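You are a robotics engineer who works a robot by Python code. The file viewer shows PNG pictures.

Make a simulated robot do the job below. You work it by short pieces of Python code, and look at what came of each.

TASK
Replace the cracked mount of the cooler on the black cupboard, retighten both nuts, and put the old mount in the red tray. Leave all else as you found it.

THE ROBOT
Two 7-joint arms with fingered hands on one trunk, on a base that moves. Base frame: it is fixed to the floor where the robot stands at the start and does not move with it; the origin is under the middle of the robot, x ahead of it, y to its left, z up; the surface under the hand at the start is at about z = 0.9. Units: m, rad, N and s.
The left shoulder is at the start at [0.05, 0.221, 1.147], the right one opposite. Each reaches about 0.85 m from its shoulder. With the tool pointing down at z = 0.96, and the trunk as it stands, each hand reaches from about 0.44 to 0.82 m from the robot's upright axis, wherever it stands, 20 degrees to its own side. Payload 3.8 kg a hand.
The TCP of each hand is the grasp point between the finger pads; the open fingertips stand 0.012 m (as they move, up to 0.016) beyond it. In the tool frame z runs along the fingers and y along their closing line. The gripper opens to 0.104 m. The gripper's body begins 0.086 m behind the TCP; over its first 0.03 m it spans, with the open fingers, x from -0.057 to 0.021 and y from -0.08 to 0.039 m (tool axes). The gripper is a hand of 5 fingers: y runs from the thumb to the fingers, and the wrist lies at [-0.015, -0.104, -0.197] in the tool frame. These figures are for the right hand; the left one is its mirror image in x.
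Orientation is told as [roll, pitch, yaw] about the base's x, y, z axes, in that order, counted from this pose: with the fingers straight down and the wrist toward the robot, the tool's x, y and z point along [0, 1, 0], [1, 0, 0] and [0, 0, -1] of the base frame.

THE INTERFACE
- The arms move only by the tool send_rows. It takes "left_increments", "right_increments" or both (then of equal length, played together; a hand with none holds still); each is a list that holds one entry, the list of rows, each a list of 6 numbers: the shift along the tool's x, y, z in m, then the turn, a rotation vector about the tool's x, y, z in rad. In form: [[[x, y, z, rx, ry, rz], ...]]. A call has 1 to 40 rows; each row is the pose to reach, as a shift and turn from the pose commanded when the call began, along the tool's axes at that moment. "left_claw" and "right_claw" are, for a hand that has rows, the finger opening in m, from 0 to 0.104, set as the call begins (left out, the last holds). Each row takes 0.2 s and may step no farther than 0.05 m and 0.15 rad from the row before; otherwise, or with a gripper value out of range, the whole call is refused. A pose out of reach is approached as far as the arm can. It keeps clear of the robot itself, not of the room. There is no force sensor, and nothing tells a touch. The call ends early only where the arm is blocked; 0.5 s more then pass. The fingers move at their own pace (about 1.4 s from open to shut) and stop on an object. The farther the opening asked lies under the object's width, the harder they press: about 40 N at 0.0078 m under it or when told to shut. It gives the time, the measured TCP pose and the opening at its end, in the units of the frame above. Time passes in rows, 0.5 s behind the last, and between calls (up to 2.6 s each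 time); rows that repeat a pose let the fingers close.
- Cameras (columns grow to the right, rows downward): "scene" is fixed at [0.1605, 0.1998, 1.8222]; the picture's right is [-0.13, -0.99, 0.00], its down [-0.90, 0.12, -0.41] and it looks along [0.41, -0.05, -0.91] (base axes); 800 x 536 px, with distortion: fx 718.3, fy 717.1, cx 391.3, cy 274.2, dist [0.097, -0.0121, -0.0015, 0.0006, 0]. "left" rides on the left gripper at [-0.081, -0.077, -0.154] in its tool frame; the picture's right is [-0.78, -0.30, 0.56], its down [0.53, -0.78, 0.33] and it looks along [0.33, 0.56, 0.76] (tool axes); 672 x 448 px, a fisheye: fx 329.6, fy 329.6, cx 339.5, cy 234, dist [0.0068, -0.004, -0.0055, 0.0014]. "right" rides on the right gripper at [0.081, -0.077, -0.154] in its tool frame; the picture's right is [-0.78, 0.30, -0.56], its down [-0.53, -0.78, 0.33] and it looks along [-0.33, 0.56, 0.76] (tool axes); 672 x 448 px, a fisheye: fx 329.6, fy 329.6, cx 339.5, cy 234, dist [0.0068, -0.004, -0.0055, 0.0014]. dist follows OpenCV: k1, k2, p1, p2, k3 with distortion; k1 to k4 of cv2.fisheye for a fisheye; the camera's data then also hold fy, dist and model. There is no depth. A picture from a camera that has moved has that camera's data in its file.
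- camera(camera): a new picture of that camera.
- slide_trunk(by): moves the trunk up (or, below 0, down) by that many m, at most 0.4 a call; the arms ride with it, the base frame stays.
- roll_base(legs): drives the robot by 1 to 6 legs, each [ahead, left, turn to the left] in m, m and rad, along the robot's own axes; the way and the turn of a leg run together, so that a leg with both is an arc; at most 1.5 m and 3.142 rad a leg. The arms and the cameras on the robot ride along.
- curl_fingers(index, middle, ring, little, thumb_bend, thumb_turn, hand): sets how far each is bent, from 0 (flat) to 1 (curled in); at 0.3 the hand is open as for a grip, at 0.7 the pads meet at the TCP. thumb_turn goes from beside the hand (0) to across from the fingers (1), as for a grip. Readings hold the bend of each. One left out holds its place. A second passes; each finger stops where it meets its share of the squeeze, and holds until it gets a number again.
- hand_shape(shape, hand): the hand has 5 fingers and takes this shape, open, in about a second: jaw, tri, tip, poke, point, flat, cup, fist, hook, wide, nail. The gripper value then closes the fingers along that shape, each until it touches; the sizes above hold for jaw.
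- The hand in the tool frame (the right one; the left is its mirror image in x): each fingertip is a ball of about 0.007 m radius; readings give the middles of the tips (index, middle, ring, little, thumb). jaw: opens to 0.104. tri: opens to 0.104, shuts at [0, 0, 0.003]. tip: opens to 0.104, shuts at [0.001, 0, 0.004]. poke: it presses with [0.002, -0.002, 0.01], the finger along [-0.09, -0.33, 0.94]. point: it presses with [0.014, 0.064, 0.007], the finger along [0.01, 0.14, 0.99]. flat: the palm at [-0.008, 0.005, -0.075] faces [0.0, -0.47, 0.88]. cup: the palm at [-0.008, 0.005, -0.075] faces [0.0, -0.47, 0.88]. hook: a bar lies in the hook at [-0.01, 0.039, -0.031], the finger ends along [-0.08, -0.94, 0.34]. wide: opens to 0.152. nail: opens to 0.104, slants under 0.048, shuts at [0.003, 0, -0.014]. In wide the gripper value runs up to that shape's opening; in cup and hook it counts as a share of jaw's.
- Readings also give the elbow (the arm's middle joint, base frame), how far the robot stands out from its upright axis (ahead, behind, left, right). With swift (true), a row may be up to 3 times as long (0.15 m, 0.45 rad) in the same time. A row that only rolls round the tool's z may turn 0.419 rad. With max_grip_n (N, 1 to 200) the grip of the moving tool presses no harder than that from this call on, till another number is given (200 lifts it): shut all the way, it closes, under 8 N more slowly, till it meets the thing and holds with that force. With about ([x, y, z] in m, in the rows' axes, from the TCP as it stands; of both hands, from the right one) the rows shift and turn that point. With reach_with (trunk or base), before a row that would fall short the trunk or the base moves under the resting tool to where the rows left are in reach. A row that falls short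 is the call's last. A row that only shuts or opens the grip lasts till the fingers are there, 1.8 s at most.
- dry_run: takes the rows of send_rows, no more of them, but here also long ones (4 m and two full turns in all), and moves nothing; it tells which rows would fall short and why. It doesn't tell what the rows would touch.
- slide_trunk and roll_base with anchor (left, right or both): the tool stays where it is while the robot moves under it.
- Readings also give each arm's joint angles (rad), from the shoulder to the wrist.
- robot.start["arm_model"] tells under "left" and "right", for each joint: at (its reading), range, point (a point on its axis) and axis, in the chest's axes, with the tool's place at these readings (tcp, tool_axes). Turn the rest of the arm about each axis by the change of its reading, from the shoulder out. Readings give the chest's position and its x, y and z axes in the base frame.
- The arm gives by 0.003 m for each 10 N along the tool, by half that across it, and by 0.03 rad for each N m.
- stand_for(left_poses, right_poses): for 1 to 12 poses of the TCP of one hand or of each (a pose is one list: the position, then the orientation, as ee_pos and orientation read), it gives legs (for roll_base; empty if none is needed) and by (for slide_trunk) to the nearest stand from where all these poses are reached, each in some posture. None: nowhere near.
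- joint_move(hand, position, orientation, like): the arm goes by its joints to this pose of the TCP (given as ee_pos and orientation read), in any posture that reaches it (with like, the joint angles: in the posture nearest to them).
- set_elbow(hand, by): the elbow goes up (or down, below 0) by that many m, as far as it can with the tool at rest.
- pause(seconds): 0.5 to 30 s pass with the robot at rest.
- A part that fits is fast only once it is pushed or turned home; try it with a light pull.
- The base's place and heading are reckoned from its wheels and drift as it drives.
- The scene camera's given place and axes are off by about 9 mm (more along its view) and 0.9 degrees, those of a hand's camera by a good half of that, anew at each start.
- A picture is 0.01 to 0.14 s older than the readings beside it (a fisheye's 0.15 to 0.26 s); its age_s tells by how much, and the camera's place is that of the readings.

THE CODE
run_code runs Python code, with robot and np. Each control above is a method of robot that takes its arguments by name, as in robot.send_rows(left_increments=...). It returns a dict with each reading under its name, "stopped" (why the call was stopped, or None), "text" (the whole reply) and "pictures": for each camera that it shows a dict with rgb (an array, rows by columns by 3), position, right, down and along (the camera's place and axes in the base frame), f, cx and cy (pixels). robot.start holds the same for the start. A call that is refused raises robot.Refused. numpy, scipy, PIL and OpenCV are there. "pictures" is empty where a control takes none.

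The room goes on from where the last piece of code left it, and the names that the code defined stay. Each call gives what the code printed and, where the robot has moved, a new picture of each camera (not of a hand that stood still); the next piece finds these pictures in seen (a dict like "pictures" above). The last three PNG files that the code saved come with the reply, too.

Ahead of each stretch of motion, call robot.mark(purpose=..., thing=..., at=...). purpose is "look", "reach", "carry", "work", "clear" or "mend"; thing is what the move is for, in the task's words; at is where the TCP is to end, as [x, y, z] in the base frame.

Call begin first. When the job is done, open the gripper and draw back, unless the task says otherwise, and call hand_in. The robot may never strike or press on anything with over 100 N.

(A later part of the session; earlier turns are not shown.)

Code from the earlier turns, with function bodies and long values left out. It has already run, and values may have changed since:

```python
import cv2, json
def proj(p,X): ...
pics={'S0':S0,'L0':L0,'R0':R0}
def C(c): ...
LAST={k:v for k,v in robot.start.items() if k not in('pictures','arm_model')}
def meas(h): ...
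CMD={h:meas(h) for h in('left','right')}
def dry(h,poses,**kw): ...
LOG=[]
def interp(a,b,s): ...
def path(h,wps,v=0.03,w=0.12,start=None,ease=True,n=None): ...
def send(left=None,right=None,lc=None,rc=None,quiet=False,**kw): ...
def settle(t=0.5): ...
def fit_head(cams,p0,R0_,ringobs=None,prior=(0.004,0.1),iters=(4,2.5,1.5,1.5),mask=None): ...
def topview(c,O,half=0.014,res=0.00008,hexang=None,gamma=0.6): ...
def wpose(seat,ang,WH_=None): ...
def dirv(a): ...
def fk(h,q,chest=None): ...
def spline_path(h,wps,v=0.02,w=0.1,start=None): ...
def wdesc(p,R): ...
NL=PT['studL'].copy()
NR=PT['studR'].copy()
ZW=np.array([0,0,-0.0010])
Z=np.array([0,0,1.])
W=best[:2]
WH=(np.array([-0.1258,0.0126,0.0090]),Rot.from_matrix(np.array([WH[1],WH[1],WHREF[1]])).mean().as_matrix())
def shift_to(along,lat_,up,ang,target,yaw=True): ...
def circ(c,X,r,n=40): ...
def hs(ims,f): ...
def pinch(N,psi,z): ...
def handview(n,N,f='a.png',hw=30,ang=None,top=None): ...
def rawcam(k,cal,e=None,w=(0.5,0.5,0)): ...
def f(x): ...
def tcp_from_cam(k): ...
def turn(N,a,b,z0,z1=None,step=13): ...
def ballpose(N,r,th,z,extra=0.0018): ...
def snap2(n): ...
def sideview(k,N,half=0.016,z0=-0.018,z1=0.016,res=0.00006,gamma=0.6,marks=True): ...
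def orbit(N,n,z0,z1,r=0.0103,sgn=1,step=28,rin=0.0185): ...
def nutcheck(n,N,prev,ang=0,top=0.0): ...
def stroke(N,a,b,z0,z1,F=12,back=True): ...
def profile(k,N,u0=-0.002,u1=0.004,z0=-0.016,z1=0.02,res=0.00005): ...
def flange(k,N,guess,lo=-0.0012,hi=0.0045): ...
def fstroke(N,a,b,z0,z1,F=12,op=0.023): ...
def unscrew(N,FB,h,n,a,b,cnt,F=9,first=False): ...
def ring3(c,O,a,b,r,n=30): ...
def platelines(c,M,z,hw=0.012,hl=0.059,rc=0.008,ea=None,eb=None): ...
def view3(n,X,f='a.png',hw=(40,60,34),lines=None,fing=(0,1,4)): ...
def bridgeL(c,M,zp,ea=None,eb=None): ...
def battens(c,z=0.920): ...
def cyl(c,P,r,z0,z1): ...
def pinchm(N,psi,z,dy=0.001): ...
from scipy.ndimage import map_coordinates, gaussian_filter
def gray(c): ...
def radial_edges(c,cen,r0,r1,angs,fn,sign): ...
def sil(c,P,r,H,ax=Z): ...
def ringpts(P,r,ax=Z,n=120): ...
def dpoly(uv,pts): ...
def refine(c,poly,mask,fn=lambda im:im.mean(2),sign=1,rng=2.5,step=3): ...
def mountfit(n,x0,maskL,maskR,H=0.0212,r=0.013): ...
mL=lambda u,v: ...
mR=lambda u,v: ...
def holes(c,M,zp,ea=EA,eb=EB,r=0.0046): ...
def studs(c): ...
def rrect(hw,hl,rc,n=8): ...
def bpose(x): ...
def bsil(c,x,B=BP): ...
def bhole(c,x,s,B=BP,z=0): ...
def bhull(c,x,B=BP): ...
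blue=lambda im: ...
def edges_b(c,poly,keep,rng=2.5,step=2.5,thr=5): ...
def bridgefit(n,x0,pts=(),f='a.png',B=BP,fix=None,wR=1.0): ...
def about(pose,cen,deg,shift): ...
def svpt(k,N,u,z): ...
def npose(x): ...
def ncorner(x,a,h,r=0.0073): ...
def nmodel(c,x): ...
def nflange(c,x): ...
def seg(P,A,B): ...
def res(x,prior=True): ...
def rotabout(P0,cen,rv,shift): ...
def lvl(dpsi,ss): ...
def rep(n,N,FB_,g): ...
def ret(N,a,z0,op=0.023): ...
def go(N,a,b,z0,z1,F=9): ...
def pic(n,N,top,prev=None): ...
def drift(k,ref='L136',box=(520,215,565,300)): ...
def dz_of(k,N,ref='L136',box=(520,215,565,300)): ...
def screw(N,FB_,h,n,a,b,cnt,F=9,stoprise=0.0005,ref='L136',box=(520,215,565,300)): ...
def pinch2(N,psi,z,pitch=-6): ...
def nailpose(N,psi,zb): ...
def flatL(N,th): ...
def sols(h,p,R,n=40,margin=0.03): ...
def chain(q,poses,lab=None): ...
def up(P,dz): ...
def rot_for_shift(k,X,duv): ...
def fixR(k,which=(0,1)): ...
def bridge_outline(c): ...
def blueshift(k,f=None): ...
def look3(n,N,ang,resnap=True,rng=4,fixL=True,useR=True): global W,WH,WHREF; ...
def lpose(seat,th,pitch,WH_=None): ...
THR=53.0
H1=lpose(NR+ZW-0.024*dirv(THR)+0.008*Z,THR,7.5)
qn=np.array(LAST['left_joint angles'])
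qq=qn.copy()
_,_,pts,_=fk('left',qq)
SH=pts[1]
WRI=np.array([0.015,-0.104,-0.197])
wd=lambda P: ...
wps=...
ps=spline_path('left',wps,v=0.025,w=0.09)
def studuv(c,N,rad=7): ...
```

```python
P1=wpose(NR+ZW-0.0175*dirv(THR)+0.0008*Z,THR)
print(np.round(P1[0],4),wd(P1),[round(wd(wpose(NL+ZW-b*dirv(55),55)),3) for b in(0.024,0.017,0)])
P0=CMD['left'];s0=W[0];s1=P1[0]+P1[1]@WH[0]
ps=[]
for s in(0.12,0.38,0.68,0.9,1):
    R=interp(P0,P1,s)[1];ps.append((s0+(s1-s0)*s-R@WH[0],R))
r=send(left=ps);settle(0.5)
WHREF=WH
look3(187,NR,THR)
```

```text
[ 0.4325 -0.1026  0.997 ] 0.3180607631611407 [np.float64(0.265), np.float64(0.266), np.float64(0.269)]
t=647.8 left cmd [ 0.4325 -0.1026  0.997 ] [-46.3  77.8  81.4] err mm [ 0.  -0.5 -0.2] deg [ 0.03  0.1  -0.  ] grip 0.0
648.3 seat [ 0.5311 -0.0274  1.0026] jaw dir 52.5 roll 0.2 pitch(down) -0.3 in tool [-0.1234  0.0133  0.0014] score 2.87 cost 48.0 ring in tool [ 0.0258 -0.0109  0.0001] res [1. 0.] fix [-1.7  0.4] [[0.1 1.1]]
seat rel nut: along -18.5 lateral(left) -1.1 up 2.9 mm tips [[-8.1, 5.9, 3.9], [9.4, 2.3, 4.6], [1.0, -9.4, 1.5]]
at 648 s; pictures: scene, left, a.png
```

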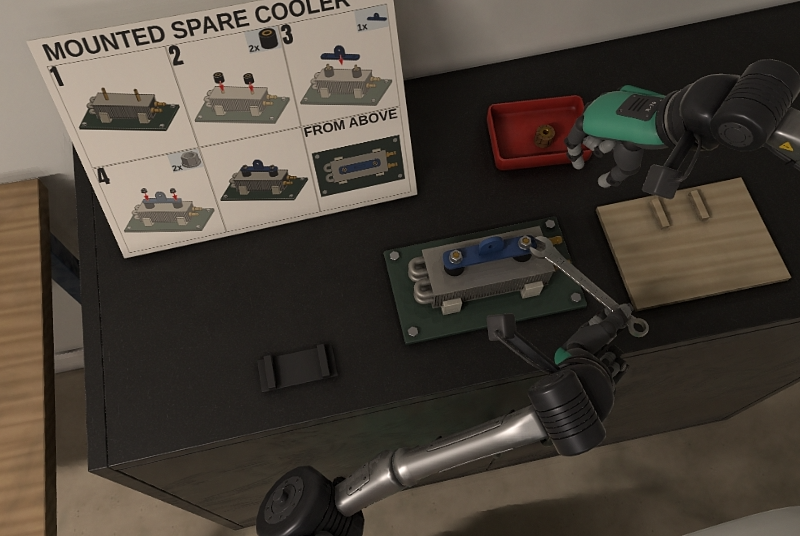

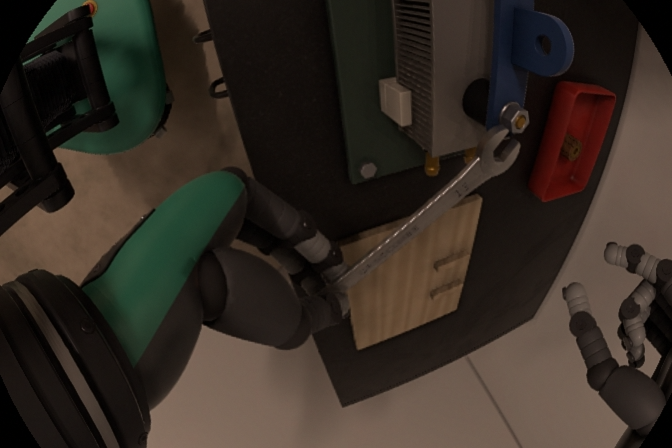

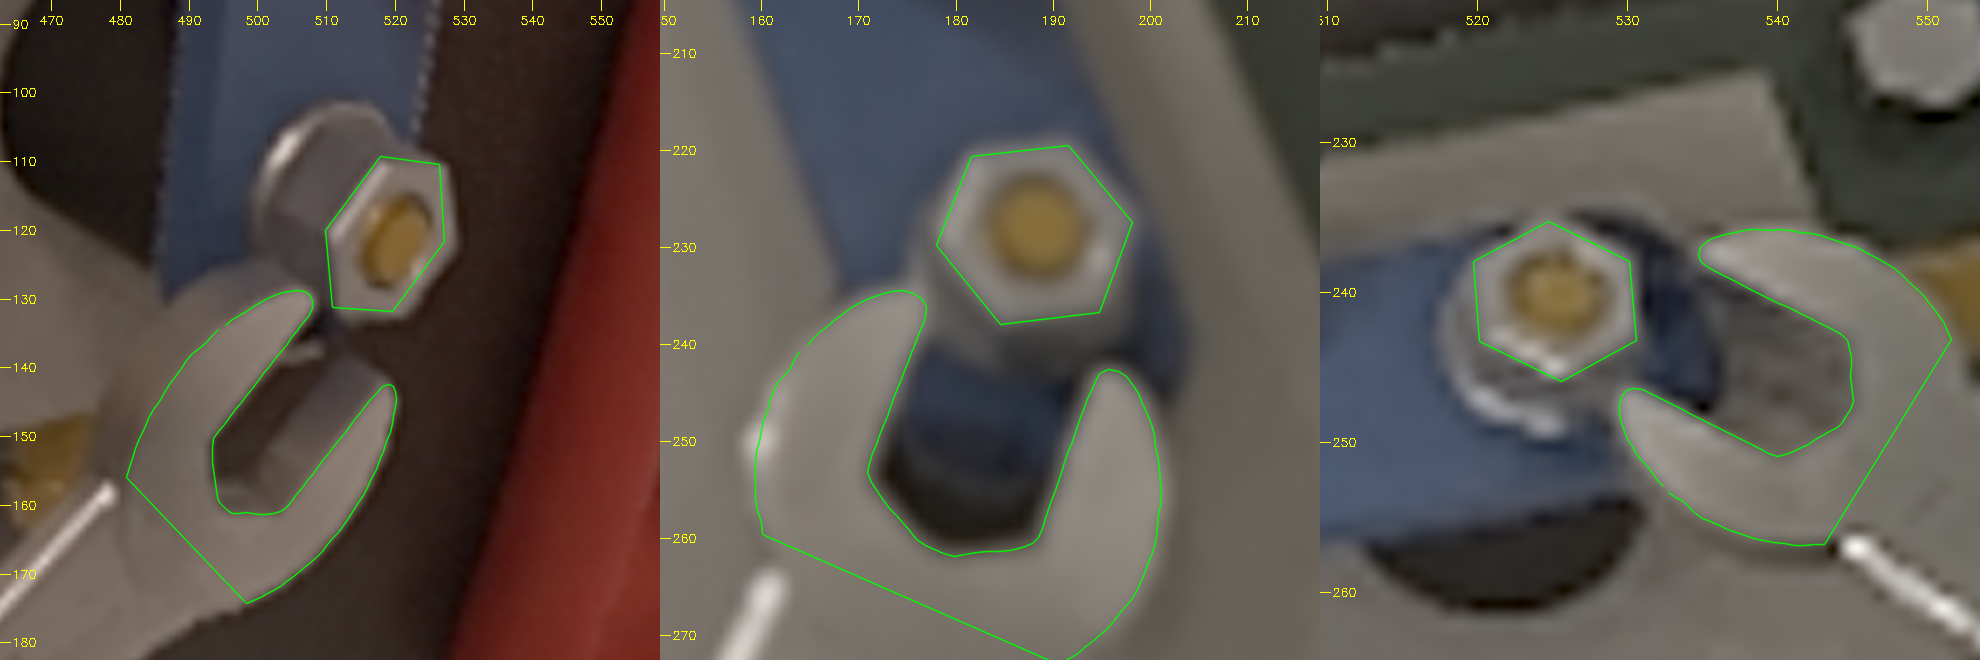

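```python
import inspect
P=shift_to(-10.5,0,0.8,53,NR+ZW) if False else shift_to(-0.0105,0,0.0008,53,NR+ZW)
print(P[0], CMD['left'][0])
rows=path('left',[P],v=0.004)
print(len(rows), dry('left',rows)['text'])
```

```text
[ 0.43703733 -0.09632818  0.99491049] [ 0.43249277 -0.1025642   0.99699735]
3 every row is in reach
left fingertips at the last pose, as now bent (base frame): [[0.446, -0.093, 0.99], [0.432, -0.105, 0.99], [0.377, -0.061, 1.005], [0.365, -0.066, 1.004], [0.437, -0.1, 1.003]]
at 648 s; pictures: scene
```

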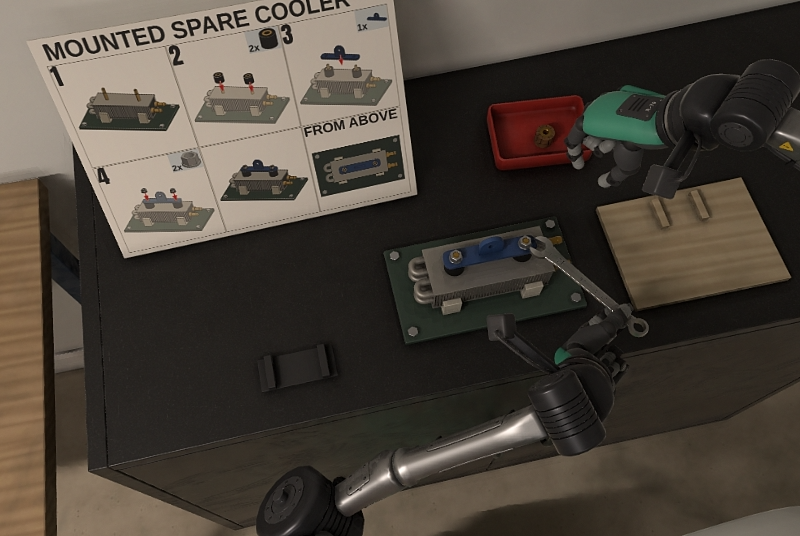

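```python
robot.mark(purpose="carry",thing="spanner to the right nut",at=[float(x) for x in P[0]])
WHREF=WH
r=send(left=rows)
look3(188,NR,53)
```

```text
t=649.3 left cmd [ 0.437  -0.0963  0.9949] [-46.3  77.8  81.9] err mm [-2.1 -2.8  0.2] deg [-0.13  0.27 -0.1 ] grip 0.0
649.3 seat [ 0.533  -0.0236  1.0015] jaw dir 52.2 roll 0.2 pitch(down) -0.4 in tool [-0.12    0.0116  0.0025] score 2.85 cost 48.5 ring in tool [ 0.0293 -0.0121 -0.0009] res [1.  0.3] fix [-0.  -0.6] [[-0.3  0.8]]
seat rel nut: along -14.3 lateral(left) -0.3 up 1.8 mm tips [[-8.1, 5.9, 3.9], [9.4, 2.3, 4.6], [2.3, -9.0, 1.8]]
at 649 s; pictures: scene, left, a.png
```

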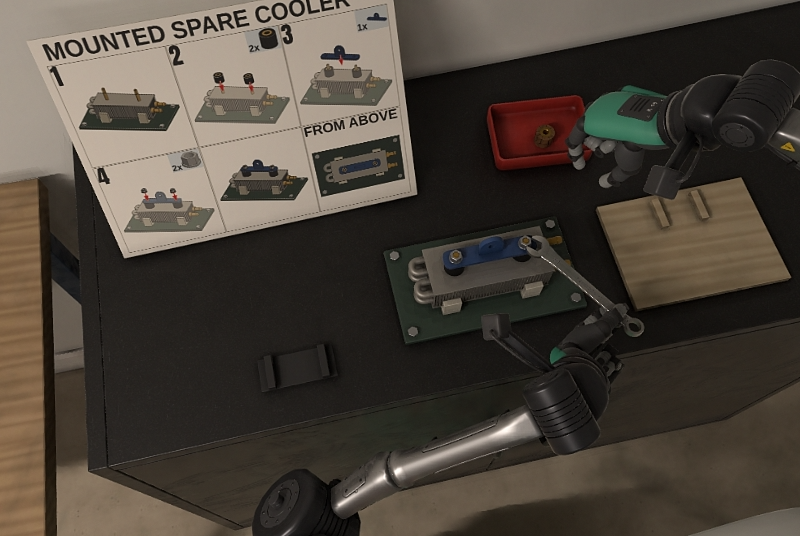

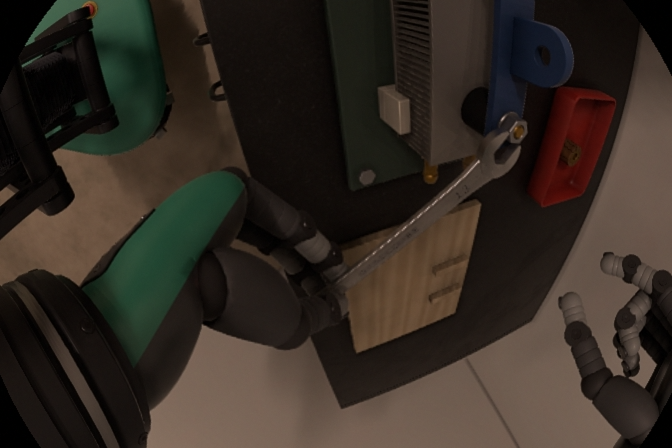

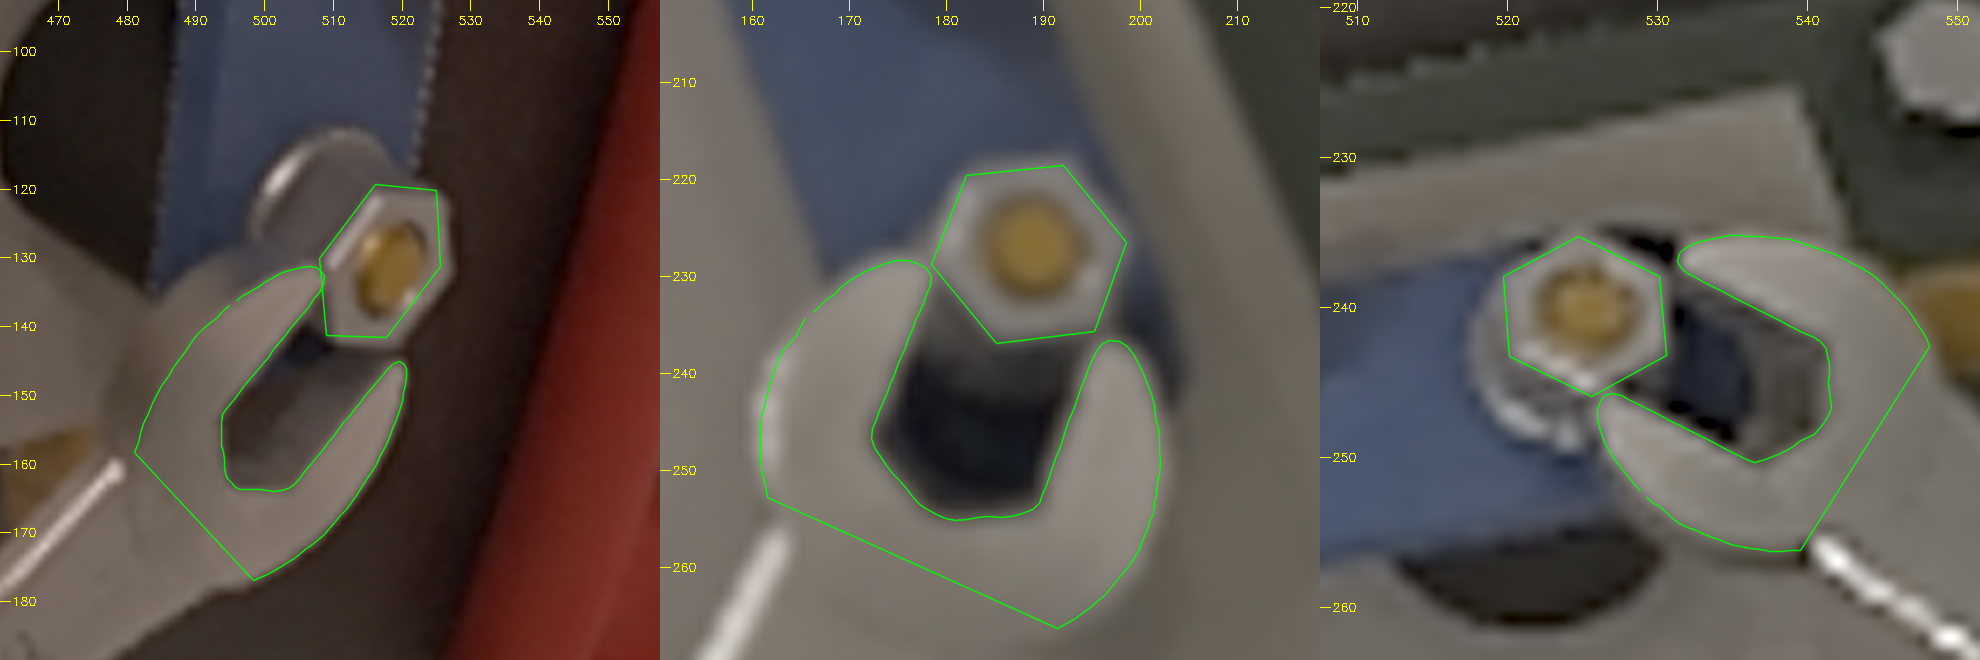

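```python
print(r['text'][:1500]); print(r['stopped'])
c=C('L188'); print(c['position'])
pm,Rm=meas('left'); print(pm, pm+Rm@np.array([-0.081,-0.077,-0.154]))
print(seen['left']['position'])
ims=[topview(C(k),NR-0.0005*Z,half=0.02,res=7e-5,hexang=53) for k in('L188','R188','S188')]
hs(ims,'a.png')
```

```text
t: 649.3
left_ee_pos: [0.4349, -0.0991, 0.9951]
left_orientation: [-0.788, 1.361, 1.447]
left_grip_width: 0.0
left_shape: tri
left_bend: [0.7, 0.71, 1.0, 1.0, 0.68, 1.0]
left_fingertips: [[-0.0081, 0.0059, 0.0039], [0.0094, 0.0023, 0.0046], [0.0248, -0.0043, -0.0663], [0.0379, -0.0053, -0.0703], [0.0023, -0.009, 0.0018]]
left_joint angles: [0.84, 0.33, -0.948, 2.264, -2.632, 1.555, 0.332]
left_elbow: [0.2436, 0.2928, 0.9432]
right_ee_pos: [0.5917, -0.0927, 1.0665]
right_orientation: [0.001, -0.004, 0.718]
right_grip_width: 0.0244
right_shape: tip
right_bend: [0.61, 0.93, 0.95, 0.96, 0.61, 1.0]
right_fingertips: [[0.0, 0.0199, 0.004], [-0.0087, -0.0029, -0.0473], [-0.0251, -0.0072, -0.0566], [-0.0358, -0.0076, -0.0625], [-0.0005, -0.0185, 0.0026]]
right_joint angles: [1.85, 0.71, -1.433, 1.529, -1.552, 1.157, -3.014]
right_elbow: [0.2871, -0.3889, 1.1844]
left joints allow a turn about the tool's z of: [1.92, -2.443]
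trunk travel left (down, up): [-0.225, 0.231]
robot x, y, heading: [-0.0019, -0.0043, -0.003]
stands out: [0.65, 0.316, 0.366, 0.461]
chest position: [0.0105, -0.0013, 1.1526]
chest axes: [[0.9902, -0.0002, -0.1395], [0.0003, 1.0, 0.0006], [0.1395, -0.0006, 0.9902]]
None
[0.40618034 0.05235439 1.11152503]
[ 0.4349 -0.0991  0.9951] [0.40131979 0.05256575 1.10499026]
[0.4037 0.0517 1.1047]
at 649 s; pictures: a.png
```

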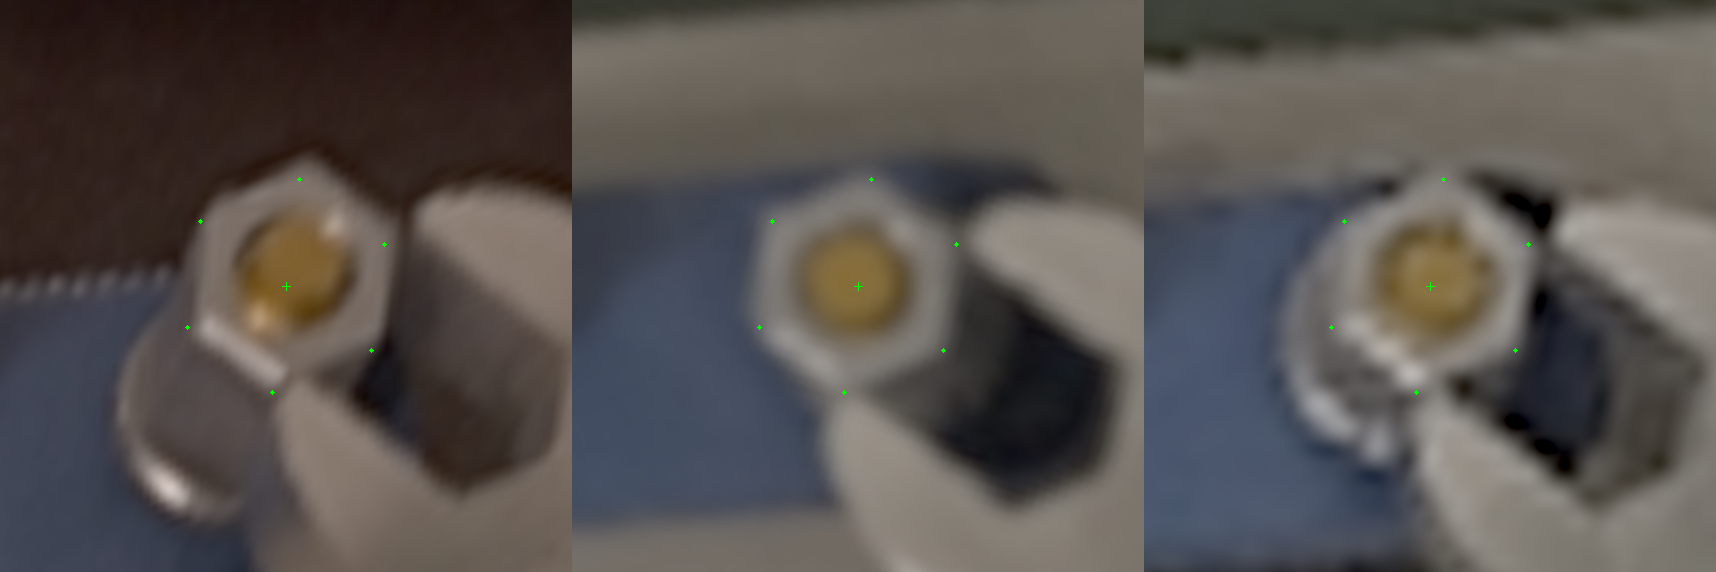

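```python
for k in ('L186','L187','L188'):
    if k in pics:
        p=pics[k];pm,Rm=p['meas'];pc,Rc=p['cmd']
        print(k,np.round(p['position'],4),'in meas tool',np.round(Rm.T@(np.array(p['position'])-pm),4),'in cmd tool',np.round(Rc.T@(np.array(p['position'])-pc),4),np.round((pm-pc)*1e3,1))
q=robot.camera(camera='left');print(q['text'][:800])
for l in LOG[-6:]: print(l if len(str(l))<400 else str(l)[:400])
print(robot.start['arm_model']['left'] if False else [ (j['range']) for j in robot.start['arm_model']['left']['joints']] if 'joints' in robot.start['arm_model']['left'] else robot.start['arm_model']['left'].keys())
print(wd(CMD['left']))
```

```text
L186 [0.3857 0.0544 1.0926] in meas tool [-0.0803 -0.076  -0.1539] in cmd tool [-0.0814 -0.0772 -0.154 ] [0.  0.7 1. ]
L187 [0.3997 0.0485 1.1068] in meas tool [-0.081  -0.0771 -0.1542] in cmd tool [-0.0809 -0.0768 -0.1533] [ 0.3 -0.6 -0.6]
L188 [0.4026 0.0531 1.1049] in meas tool [-0.0823 -0.0768 -0.1536] in cmd tool [-0.0797 -0.0773 -0.1526] [-2.1 -2.8  0.2]
taken
(639.1, 'left', (array([0.35075315, 0.17563054, 0.9015    ]), array([[-0.99649286,  0.        ,  0.08367784],
       [-0.08367784,  0.        , -0.99649286],
       [-0.        , -1.        ,  0.        ]])), array([0.3509, 0.1756, 0.8998]), array([[-0.99653904,  0.00166276,  0.08310945],
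       [-0.08310563,  0.00224826, -0.99653821],
       [-0.00184385, -0.99999609, -0.00210229]]), 0.0277)
(641.0, 'left', (array([0.35075315, 0.17563054, 0.9015    ]), array([[-0.99649286,  0.        ,  0.08367784],
       [-0.08367784,  0.        , -0.99649286],
       [-0.        , -1.        ,  0.        ]])), array([0.3509, 0.1756, 0.8997]), array([[-0.99686408,  0.00133257,  0.07912162],
       [-0.07912003,  0.00120459, -0.99686437],
       [-0.0014237 , -0.99999839, -0.00109538]]), 0.0)
(642.3, 'left', (array([0.35075315, 0.17563054, 0.9295    ]), array([[-0.99649286,  0.        ,  0.08367784],
       [-0.08367784,  0.        , -0.99649286],
       [-0.        , -1.        ,  0.        ]])), array([0.351 , 0.1752, 0.9291]), array([[-9.96623083e-01, -5.17455340e-04,  8.21106688e-02],
       [-8.21114454e-02,  1.72018210e-03, -9.96621669e-01],
       [ 3.74461902e-04, -9.99998387e-
(646.0, 'left', (array([ 0.42985472, -0.10917826,  1.00539632]), array([[-7.62218146e-01,  1.00347923e-01,  6.39494951e-01],
       [-6.34023983e-01,  8.34708409e-02, -7.68795297e-01],
       [-1.30526192e-01, -9.91444861e-01, -9.12412663e-18]])), array([ 0.4302, -0.1086,  1.0063]), array([[-0.76170374,  0.09647759,  0.64070233],
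       [-0.63507591,  0.08478824, -0.76778222],
       [-0.1283978 ,
(647.8, 'left', (array([ 0.43249277, -0.1025642 ,  0.99699735]), array([[-0.78849884,  0.03157945,  0.61422497],
       [-0.59579787,  0.20860964, -0.77556877],
       [-0.15262528, -0.97748901, -0.14567349]])), array([ 0.4325, -0.1031,  0.9968]), array([[-0.78880565,  0.02984628,  0.61391762],
       [-0.59567861,  0.20907438, -0.77553523],
       [-0.15150128, -0.97744417, -0.14714026]]), 0.0)
(649.3, 'left', (array([ 0.43703733, -0.09632818,  0.99491049]), array([[-0.78368803,  0.0299029 ,  0.62043443],
       [-0.60211177,  0.20885655, -0.77061038],
       [-0.15262528, -0.97748901, -0.14567349]])), array([ 0.4349, -0.0991,  0.9951]), array([[-0.78548844,  0.02571611,  0.61834181],
       [-0.60100649,  0.20666688, -0.77206217],
       [-0.14764521, -0.97807335, -0.1468789 ]]), 0.0)
dict_keys(['at', 'range', 'point', 'axis', 'slides', 'tcp', 'tool_axes'])
0.3177618908979024
at 649 s; pictures: none, as the robot has not moved
```

```python
import matplotlib
matplotlib.use('Agg')
import matplotlib.pyplot as plt
def jawview(n,N,ang,zs=(-0.0005,),ks='LRS',a0=-0.026,a1=0.012):
    fig,ax=plt.subplots(2,len(ks),figsize=(6*len(ks),9));ax=ax.reshape(2,-1)
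    al=np.arange(a0,a1,0.0001);la=np.arange(0.016,-0.016,-0.0001)
    for j,k in enumerate(ks):
        c=C(f'{k}{n}');A,B=np.meshgrid(al,la)
        X=N+zs[0]*Z+A.reshape(-1,1)*dirv(ang)+B.reshape(-1,1)*dirv(ang+90)
        uv=proj(c,X);g=np.stack([map_coordinates(c['f32'][...,i],uv.T[::-1],order=3) for i in range(3)],-1).reshape(len(la),len(al),3)
        g=np.clip(g/np.percentile(g,99.5),0,1)**0.7
        ax[0,j].imshow(g,extent=[a0*1e3,a1*1e3,-16,16]);ax[0,j].set_title(k)
        for y in(-6.5,6.5): ax[0,j].axhline(y,color='lime',lw=0.5)
        gm=g.mean(2)
        for (x0,x1) in((-0.002,0.002),(-0.009,-0.007),(-0.013,-0.010),(-0.016,-0.013)):
            ax[1,j].plot(la*1e3,gm[:,(al>x0)&(al<x1)].mean(1),label=str((x0*1e3,x1*1e3)))
        ax[1,j].grid();ax[1,j].set_xticks(range(-16,17,2));ax[1,j].legend(fontsize=7)
    plt.tight_layout();plt.savefig('a.png',dpi=90);plt.close()
jawview(188,NR,53)
for k in 'LRS': print(k,C(k+'188')['position']-NR)
```

```text
Traceback (most recent call last):
  File "code260", line 1, in <module>
    import matplotlib
ModuleNotFoundError: No module named 'matplotlib'
at 649 s; pictures: none, as the robot has not moved
```

```python
def jawview(n,N,ang,dz=-0.0005,ks='LRS',a0=-0.024,a1=0.010,res=0.00006):
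    al=np.arange(a0,a1,res);la=np.arange(0.014,-0.014,-res);ims=[]
    for j,k in enumerate(ks):
        c=C(f'{k}{n}');A,B=np.meshgrid(al,la)
        X=N+dz*Z+A.reshape(-1,1)*dirv(ang)+B.reshape(-1,1)*dirv(ang+90)
        uv=proj(c,X);g=np.stack([map_coordinates(c['f32'][...,i],uv.T[::-1],order=3) for i in range(3)],-1).reshape(len(la),len(al),3)
        g=np.clip(g/np.percentile(g,99.5),0,1)**0.8
        im=np.ascontiguousarray((g*255).astype(np.uint8))
        for y in(-0.0065,0.0065):
            v=int((0.014-y)/res)
            for u in range(0,len(al),12): cv2.line(im,(u,v),(u+2,v),(0,255,0),1)
        cv2.drawMarker(im,(int(-a0/res),int(0.014/res)),(0,255,0),cv2.MARKER_CROSS,9,1)
        gm=g.mean(2);s=''
        for (x0,x1) in((-0.002,0.002),(-0.010,-0.008),(-0.013,-0.010),(-0.016,-0.013)):
            pr=gm[:,(al>x0)&(al<x1)].mean(1);gr=np.abs(np.gradient(pr))
            e=[]
            for sg in(1,-1):
                m=(sg*la>0.0048)&(sg*la<0.0085);e.append(la[m][np.argmax(gr[m])]*1e3)
            s+='  [%d..%d] L %.2f R %.2f mid %.2f'%(x0*1e3,x1*1e3,e[0],e[1],(e[0]+e[1])/2)
        print(k,s);ims.append(im)
    hs(ims,'a.png')
jawview(188,NR,53)
for k in 'LRS': print(k,C(k+'188')['position']-NR)
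```

```text
L   [-2..2] L 6.32 R -7.96 mid -0.82  [-10..-8] L 4.82 R -8.50 mid -1.84  [-13..-10] L 4.82 R -8.44 mid -1.81  [-16..-13] L 4.82 R -8.44 mid -1.81
R   [-2..2] L 6.98 R -6.64 mid 0.17  [-10..-8] L 5.96 R -6.76 mid -0.40  [-13..-10] L 5.78 R -6.52 mid -0.37  [-16..-13] L 5.66 R -6.46 mid -0.40
S   [-2..2] L 6.38 R -7.12 mid -0.37  [-10..-8] L 5.36 R -7.90 mid -1.27  [-13..-10] L 5.30 R -7.84 mid -1.27  [-16..-13] L 5.42 R -7.72 mid -1.15
L [-0.13518645  0.06429636  0.11080276]
R [-0.06142079 -0.07292087  0.2186539 ]
S [-0.38505154  0.21180336  0.8129165 ]
at 649 s; pictures: a.png
```

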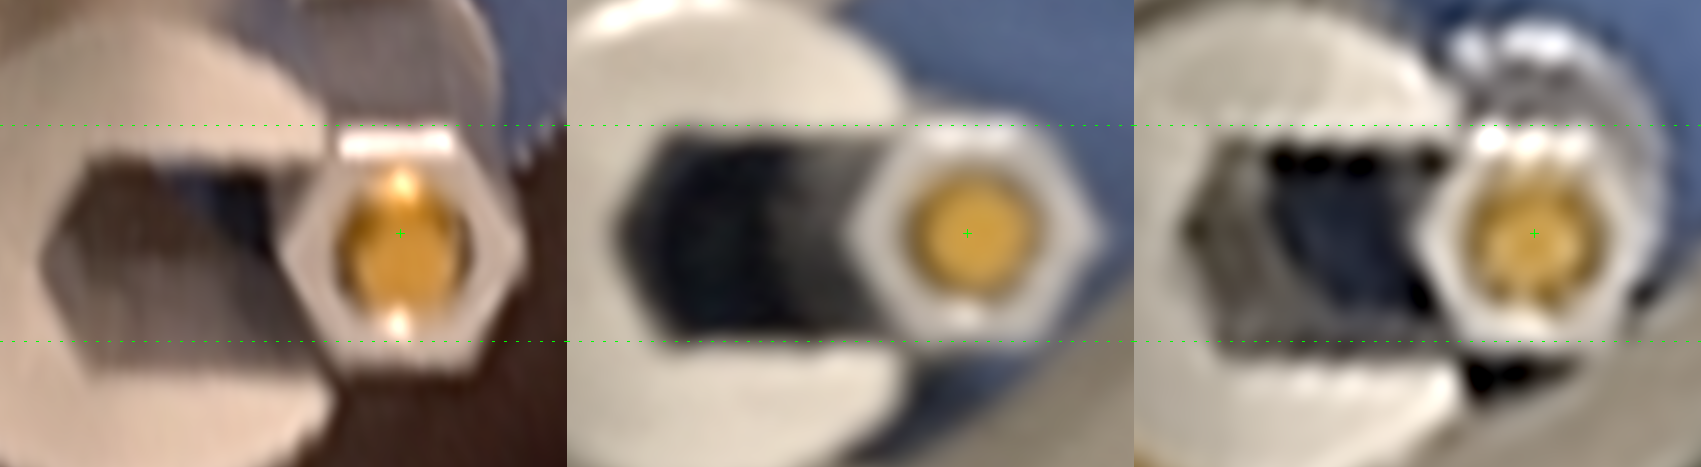

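```python
p0,R0_=CMD['left']
P1=(p0-0.0052*dirv(53)+0.0002*dirv(143),R0_);P2=(p0-0.0050*dirv(53)+0.0007*dirv(143)-0.0003*Z,R0_)
robot.mark(purpose="mend",thing="spanner jaw at the right nut",at=[float(x) for x in P2[0]])
r=send(left=[P1,P2])
look3(189,NR,53)
import shutil;shutil.copy('a.png','b.png')
jawview(189,NR,53)
```

```text
t=650.1 left cmd [ 0.4335 -0.0999  0.9946] [-46.3  77.8  81.9] err mm [-0.3  0.6 -0.4] deg [-0.07  0.22 -0.05] grip 0.0
650.1 seat [ 0.532  -0.0237  1.0021] jaw dir 53.1 roll -0.3 pitch(down) -1.7 in tool [-0.1243  0.0116  0.0013] score 2.84 cost 53.2 ring in tool [ 0.0255 -0.0091  0.0008] res [1.1 0. ] fix [-2.8  1.8] [[-1.1  0.4]]
seat rel nut: along -15.0 lateral(left) 0.4 up 2.3 mm tips [[-8.1, 5.9, 3.9], [9.4, 2.3, 4.6], [2.3, -9.0, 1.8]]
L   [-2..2] L 6.50 R -7.96 mid -0.73  [-10..-8] L 4.82 R -8.50 mid -1.84  [-13..-10] L 4.82 R -8.50 mid -1.84  [-16..-13] L 4.82 R -8.50 mid -1.84
R   [-2..2] L 6.98 R -6.88 mid 0.05  [-10..-8] L 6.98 R -5.62 mid 0.68  [-13..-10] L 6.74 R -5.80 mid 0.47  [-16..-13] L 6.62 R -5.80 mid 0.41
S   [-2..2] L 6.38 R -7.06 mid -0.34  [-10..-8] L 5.78 R -7.36 mid -0.79  [-13..-10] L 5.84 R -7.30 mid -0.73  [-16..-13] L 5.96 R -7.12 mid -0.58
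at 650 s; pictures: scene, b.png, a.png
```

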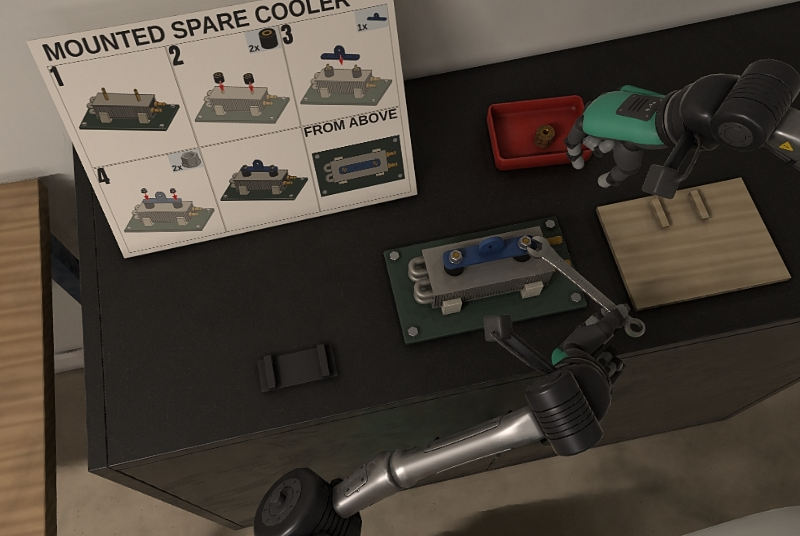

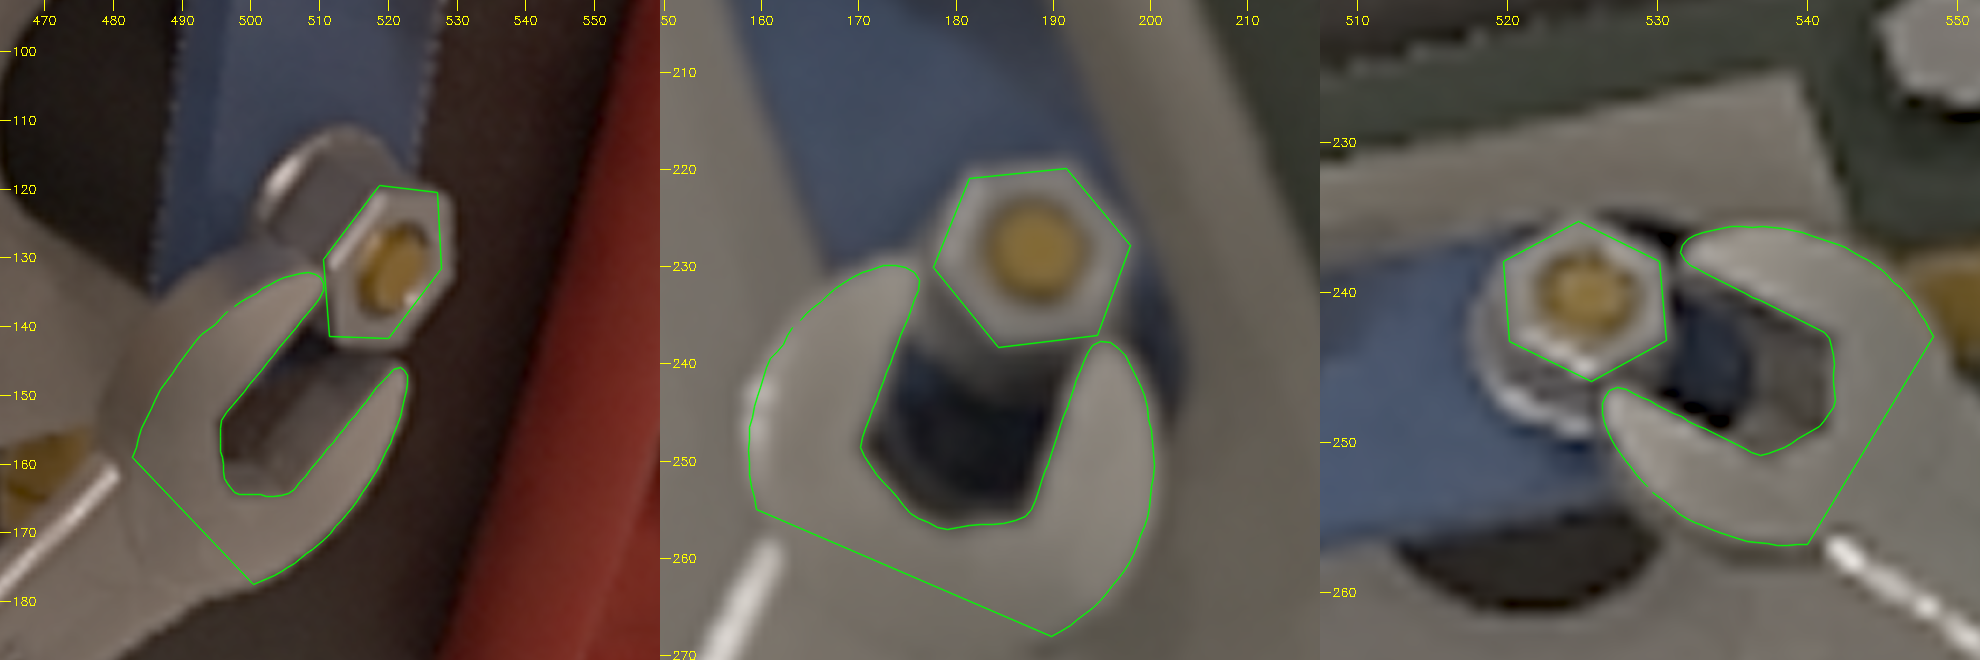

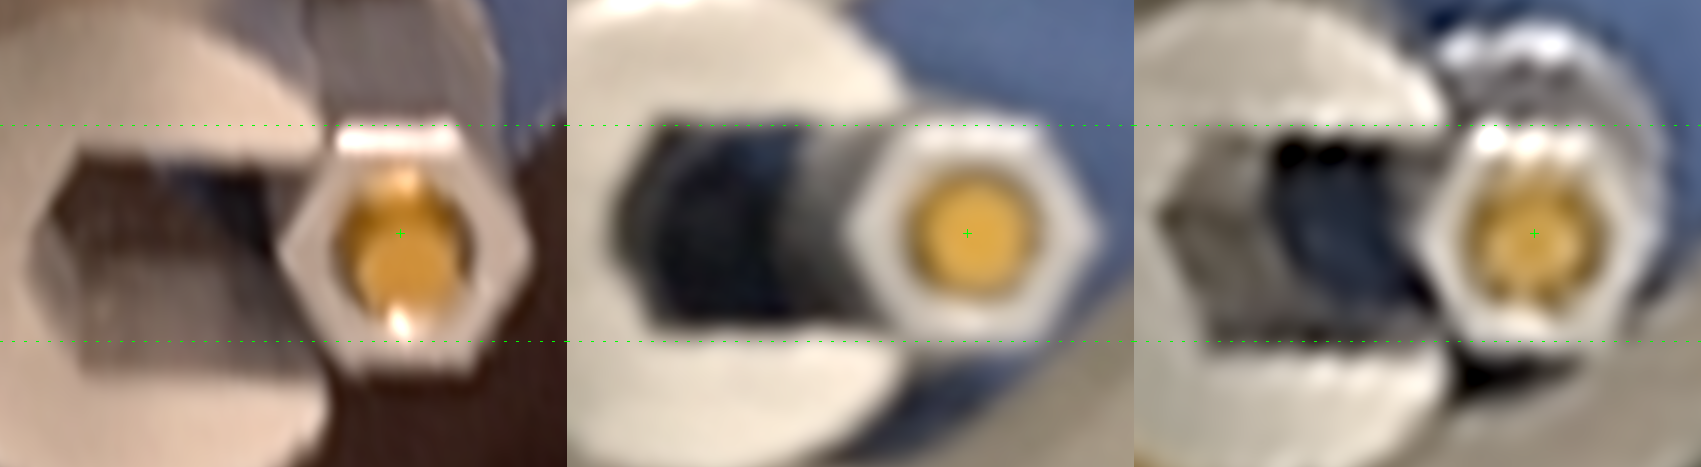

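```python
WHREF=WH
p0,R0_=CMD['left']
def off(a,l,u,ang=53): return (p0+a*1e-3*dirv(ang)+l*1e-3*dirv(ang+90)+u*1e-3*Z,R0_)
rows=[off(0.3,-0.25,-1.0),off(1.3,-0.25,-1.4),off(2.5,-0.25,-1.5),off(3.8,-0.25,-1.6)]
robot.mark(purpose="carry",thing="spanner onto the right nut",at=[float(x) for x in rows[-1][0]])
r=send(left=rows)
look3(190,NR,53)
shutil.copy('a.png','b.png')
jawview(190,NR,53)
```

```text
t=651.4 left cmd [ 0.436 -0.097  0.993] [-46.3  77.8  81.9] err mm [ 0.5  0.2 -1. ] deg [-0.02  0.21  0.12] grip 0.0
651.4 seat [ 0.5347 -0.0211  1.0026] jaw dir 52.6 roll 0.0 pitch(down) -2.0 in tool [-0.1246  0.0095  0.0014] score 2.83 cost 60.4 ring in tool [ 0.0253 -0.0103 -0.0004] res [0.8 0.1] fix [-1.8  1.3] [[-0.9 -0. ]]
seat rel nut: along -11.3 lateral(left) -0.2 up 2.8 mm tips [[-8.5, 5.3, 4.0], [9.4, 2.3, 4.6], [2.3, -9.0, 1.8]]
L   [-2..2] L 6.62 R -7.96 mid -0.67  [-10..-8] L 4.82 R -8.50 mid -1.84  [-13..-10] L 5.24 R -8.50 mid -1.63  [-16..-13] L 4.82 R -8.50 mid -1.84
R   [-2..2] L 4.82 R -5.98 mid -0.58  [-10..-8] L 6.02 R -6.58 mid -0.28  [-13..-10] L 5.96 R -6.28 mid -0.16  [-16..-13] L 5.84 R -6.16 mid -0.16
S   [-2..2] L 6.44 R -7.00 mid -0.28  [-10..-8] L 5.06 R -8.26 mid -1.60  [-13..-10] L 4.94 R -8.20 mid -1.63  [-16..-13] L 5.06 R -7.90 mid -1.42
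at 651 s; pictures: scene, left, b.png, a.png
```

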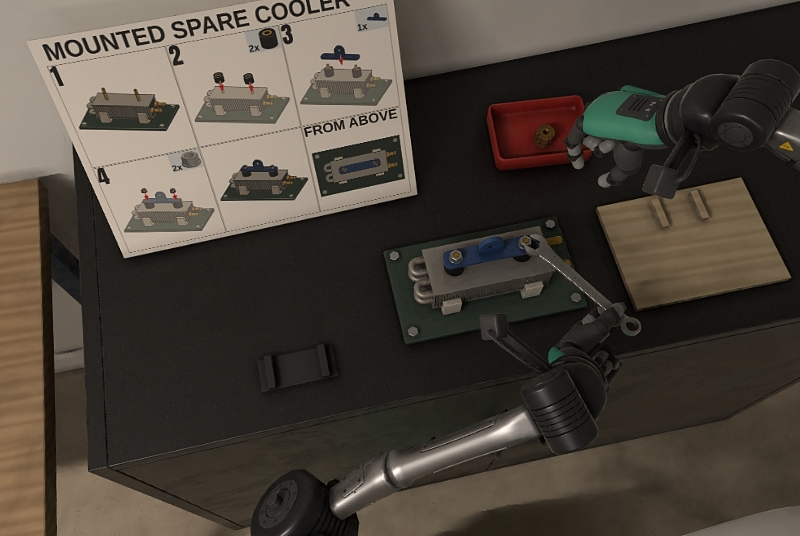

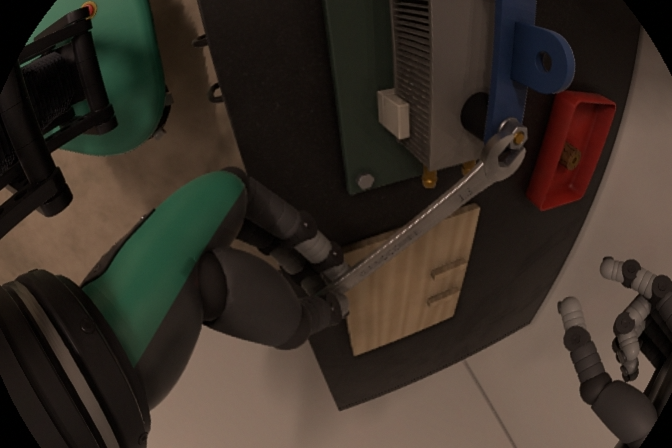

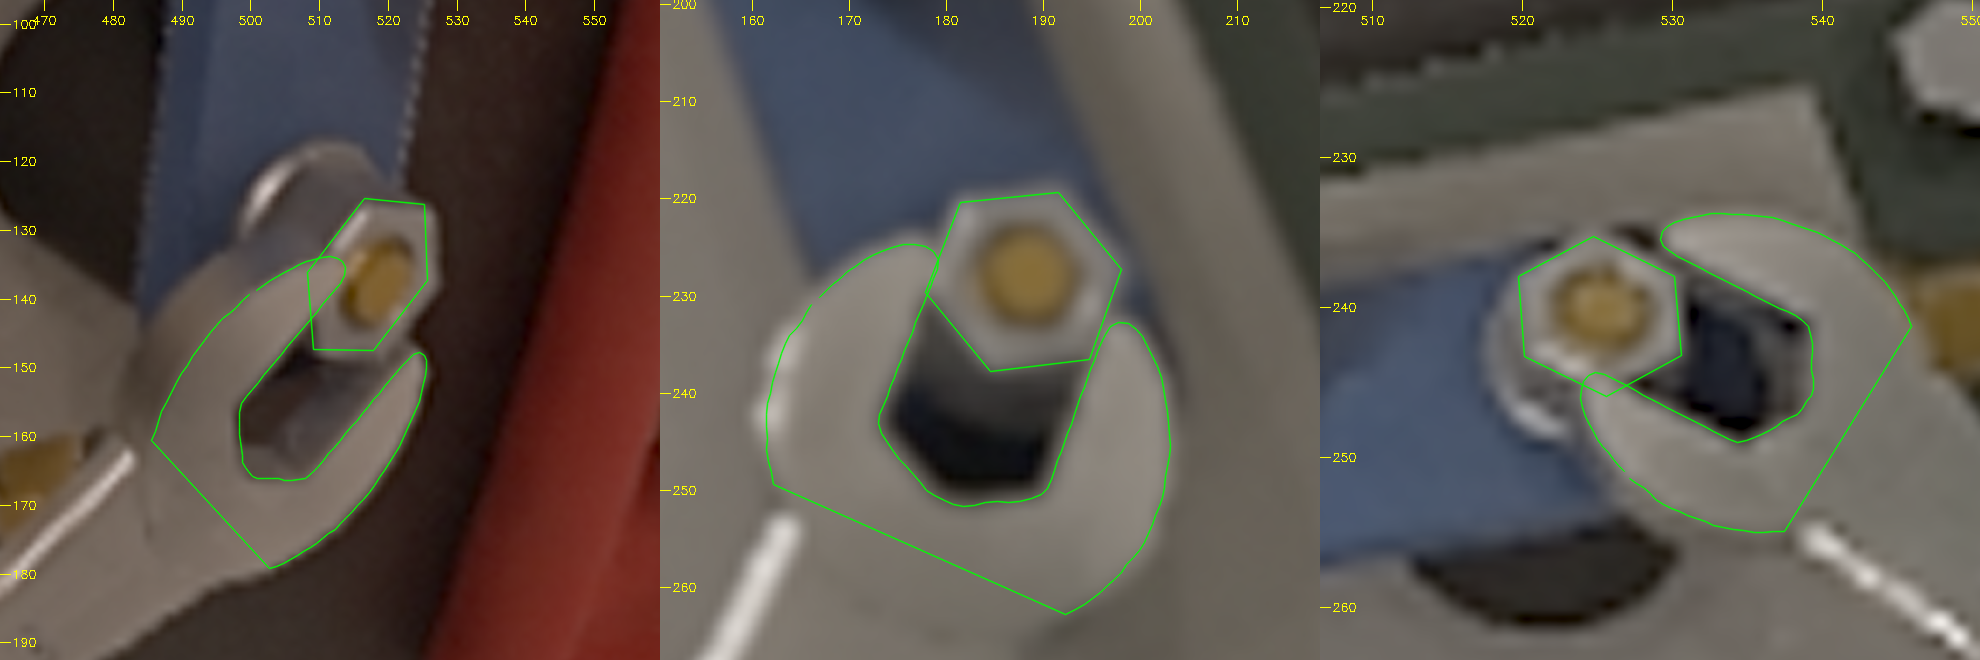

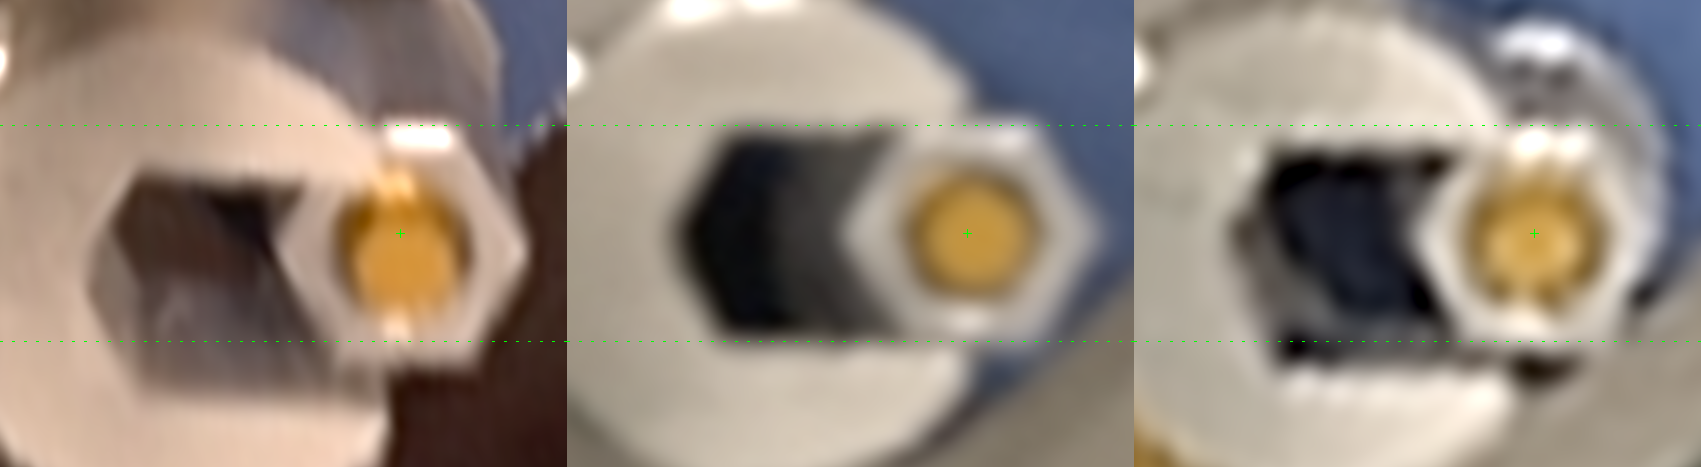

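```python
WHREF=WH
T_=NR+ZW
def wp(a,l,u,ang,T_): return wpose(T_+a*1e-3*dirv(ang)+l*1e-3*dirv(ang+90)+u*1e-3*Z,ang)
rows=path('left',[wp(-7,0.1,0.2,53,T_),wp(-0.8,0.1,-1.4,53,T_)],v=0.003,w=0.02)
print(len(rows),dry('left',rows)['text'][:30])
r=send(left=rows)
look3(191,NR,53)
shutil.copy('a.png','b.png')
jawview(191,NR,53,a0=-0.018,a1=0.016)
```

```text
6 every row is in reach
left fin
t=652.6 left cmd [ 0.4424 -0.0893  0.9932] [-39.   79.2  89.5] err mm [ 1.  -0.5  0.1] deg [-0.26 -0.06  0.02] grip 0.0
652.6 seat [ 0.5397 -0.0144  0.9992] jaw dir 52.9 roll -0.1 pitch(down) 0.6 in tool [-0.1227  0.0083  0.002 ] score 2.56 cost 119.1 ring in tool [ 0.027  -0.0131 -0.0002] res [-0.7 -0. ] fix [ 0.8 -1.8] [[-0.8 -0. ]]
seat rel nut: along -3.0 lateral(left) -0.1 up -0.5 mm tips [[-8.5, 5.3, 4.0], [9.4, 2.3, 4.6], [2.3, -9.0, 1.8]]
L   [-2..2] L 6.50 R -4.90 mid 0.80  [-10..-8] L 5.48 R -4.84 mid 0.32  [-13..-10] L 5.42 R -8.50 mid -1.54  [-16..-13] L 5.06 R -8.50 mid -1.72
R   [-2..2] L 4.82 R -5.86 mid -0.52  [-10..-8] L 4.82 R -5.20 mid -0.19  [-13..-10] L 8.24 R -6.22 mid 1.01  [-16..-13] L 4.82 R -6.46 mid -0.82
S   [-2..2] L 6.20 R -4.84 mid 0.68  [-10..-8] L 5.72 R -6.40 mid -0.34  [-13..-10] L 4.82 R -4.84 mid -0.01  [-16..-13] L 8.42 R -8.50 mid -0.04
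at 653 s; pictures: scene, left, b.png, a.png
```

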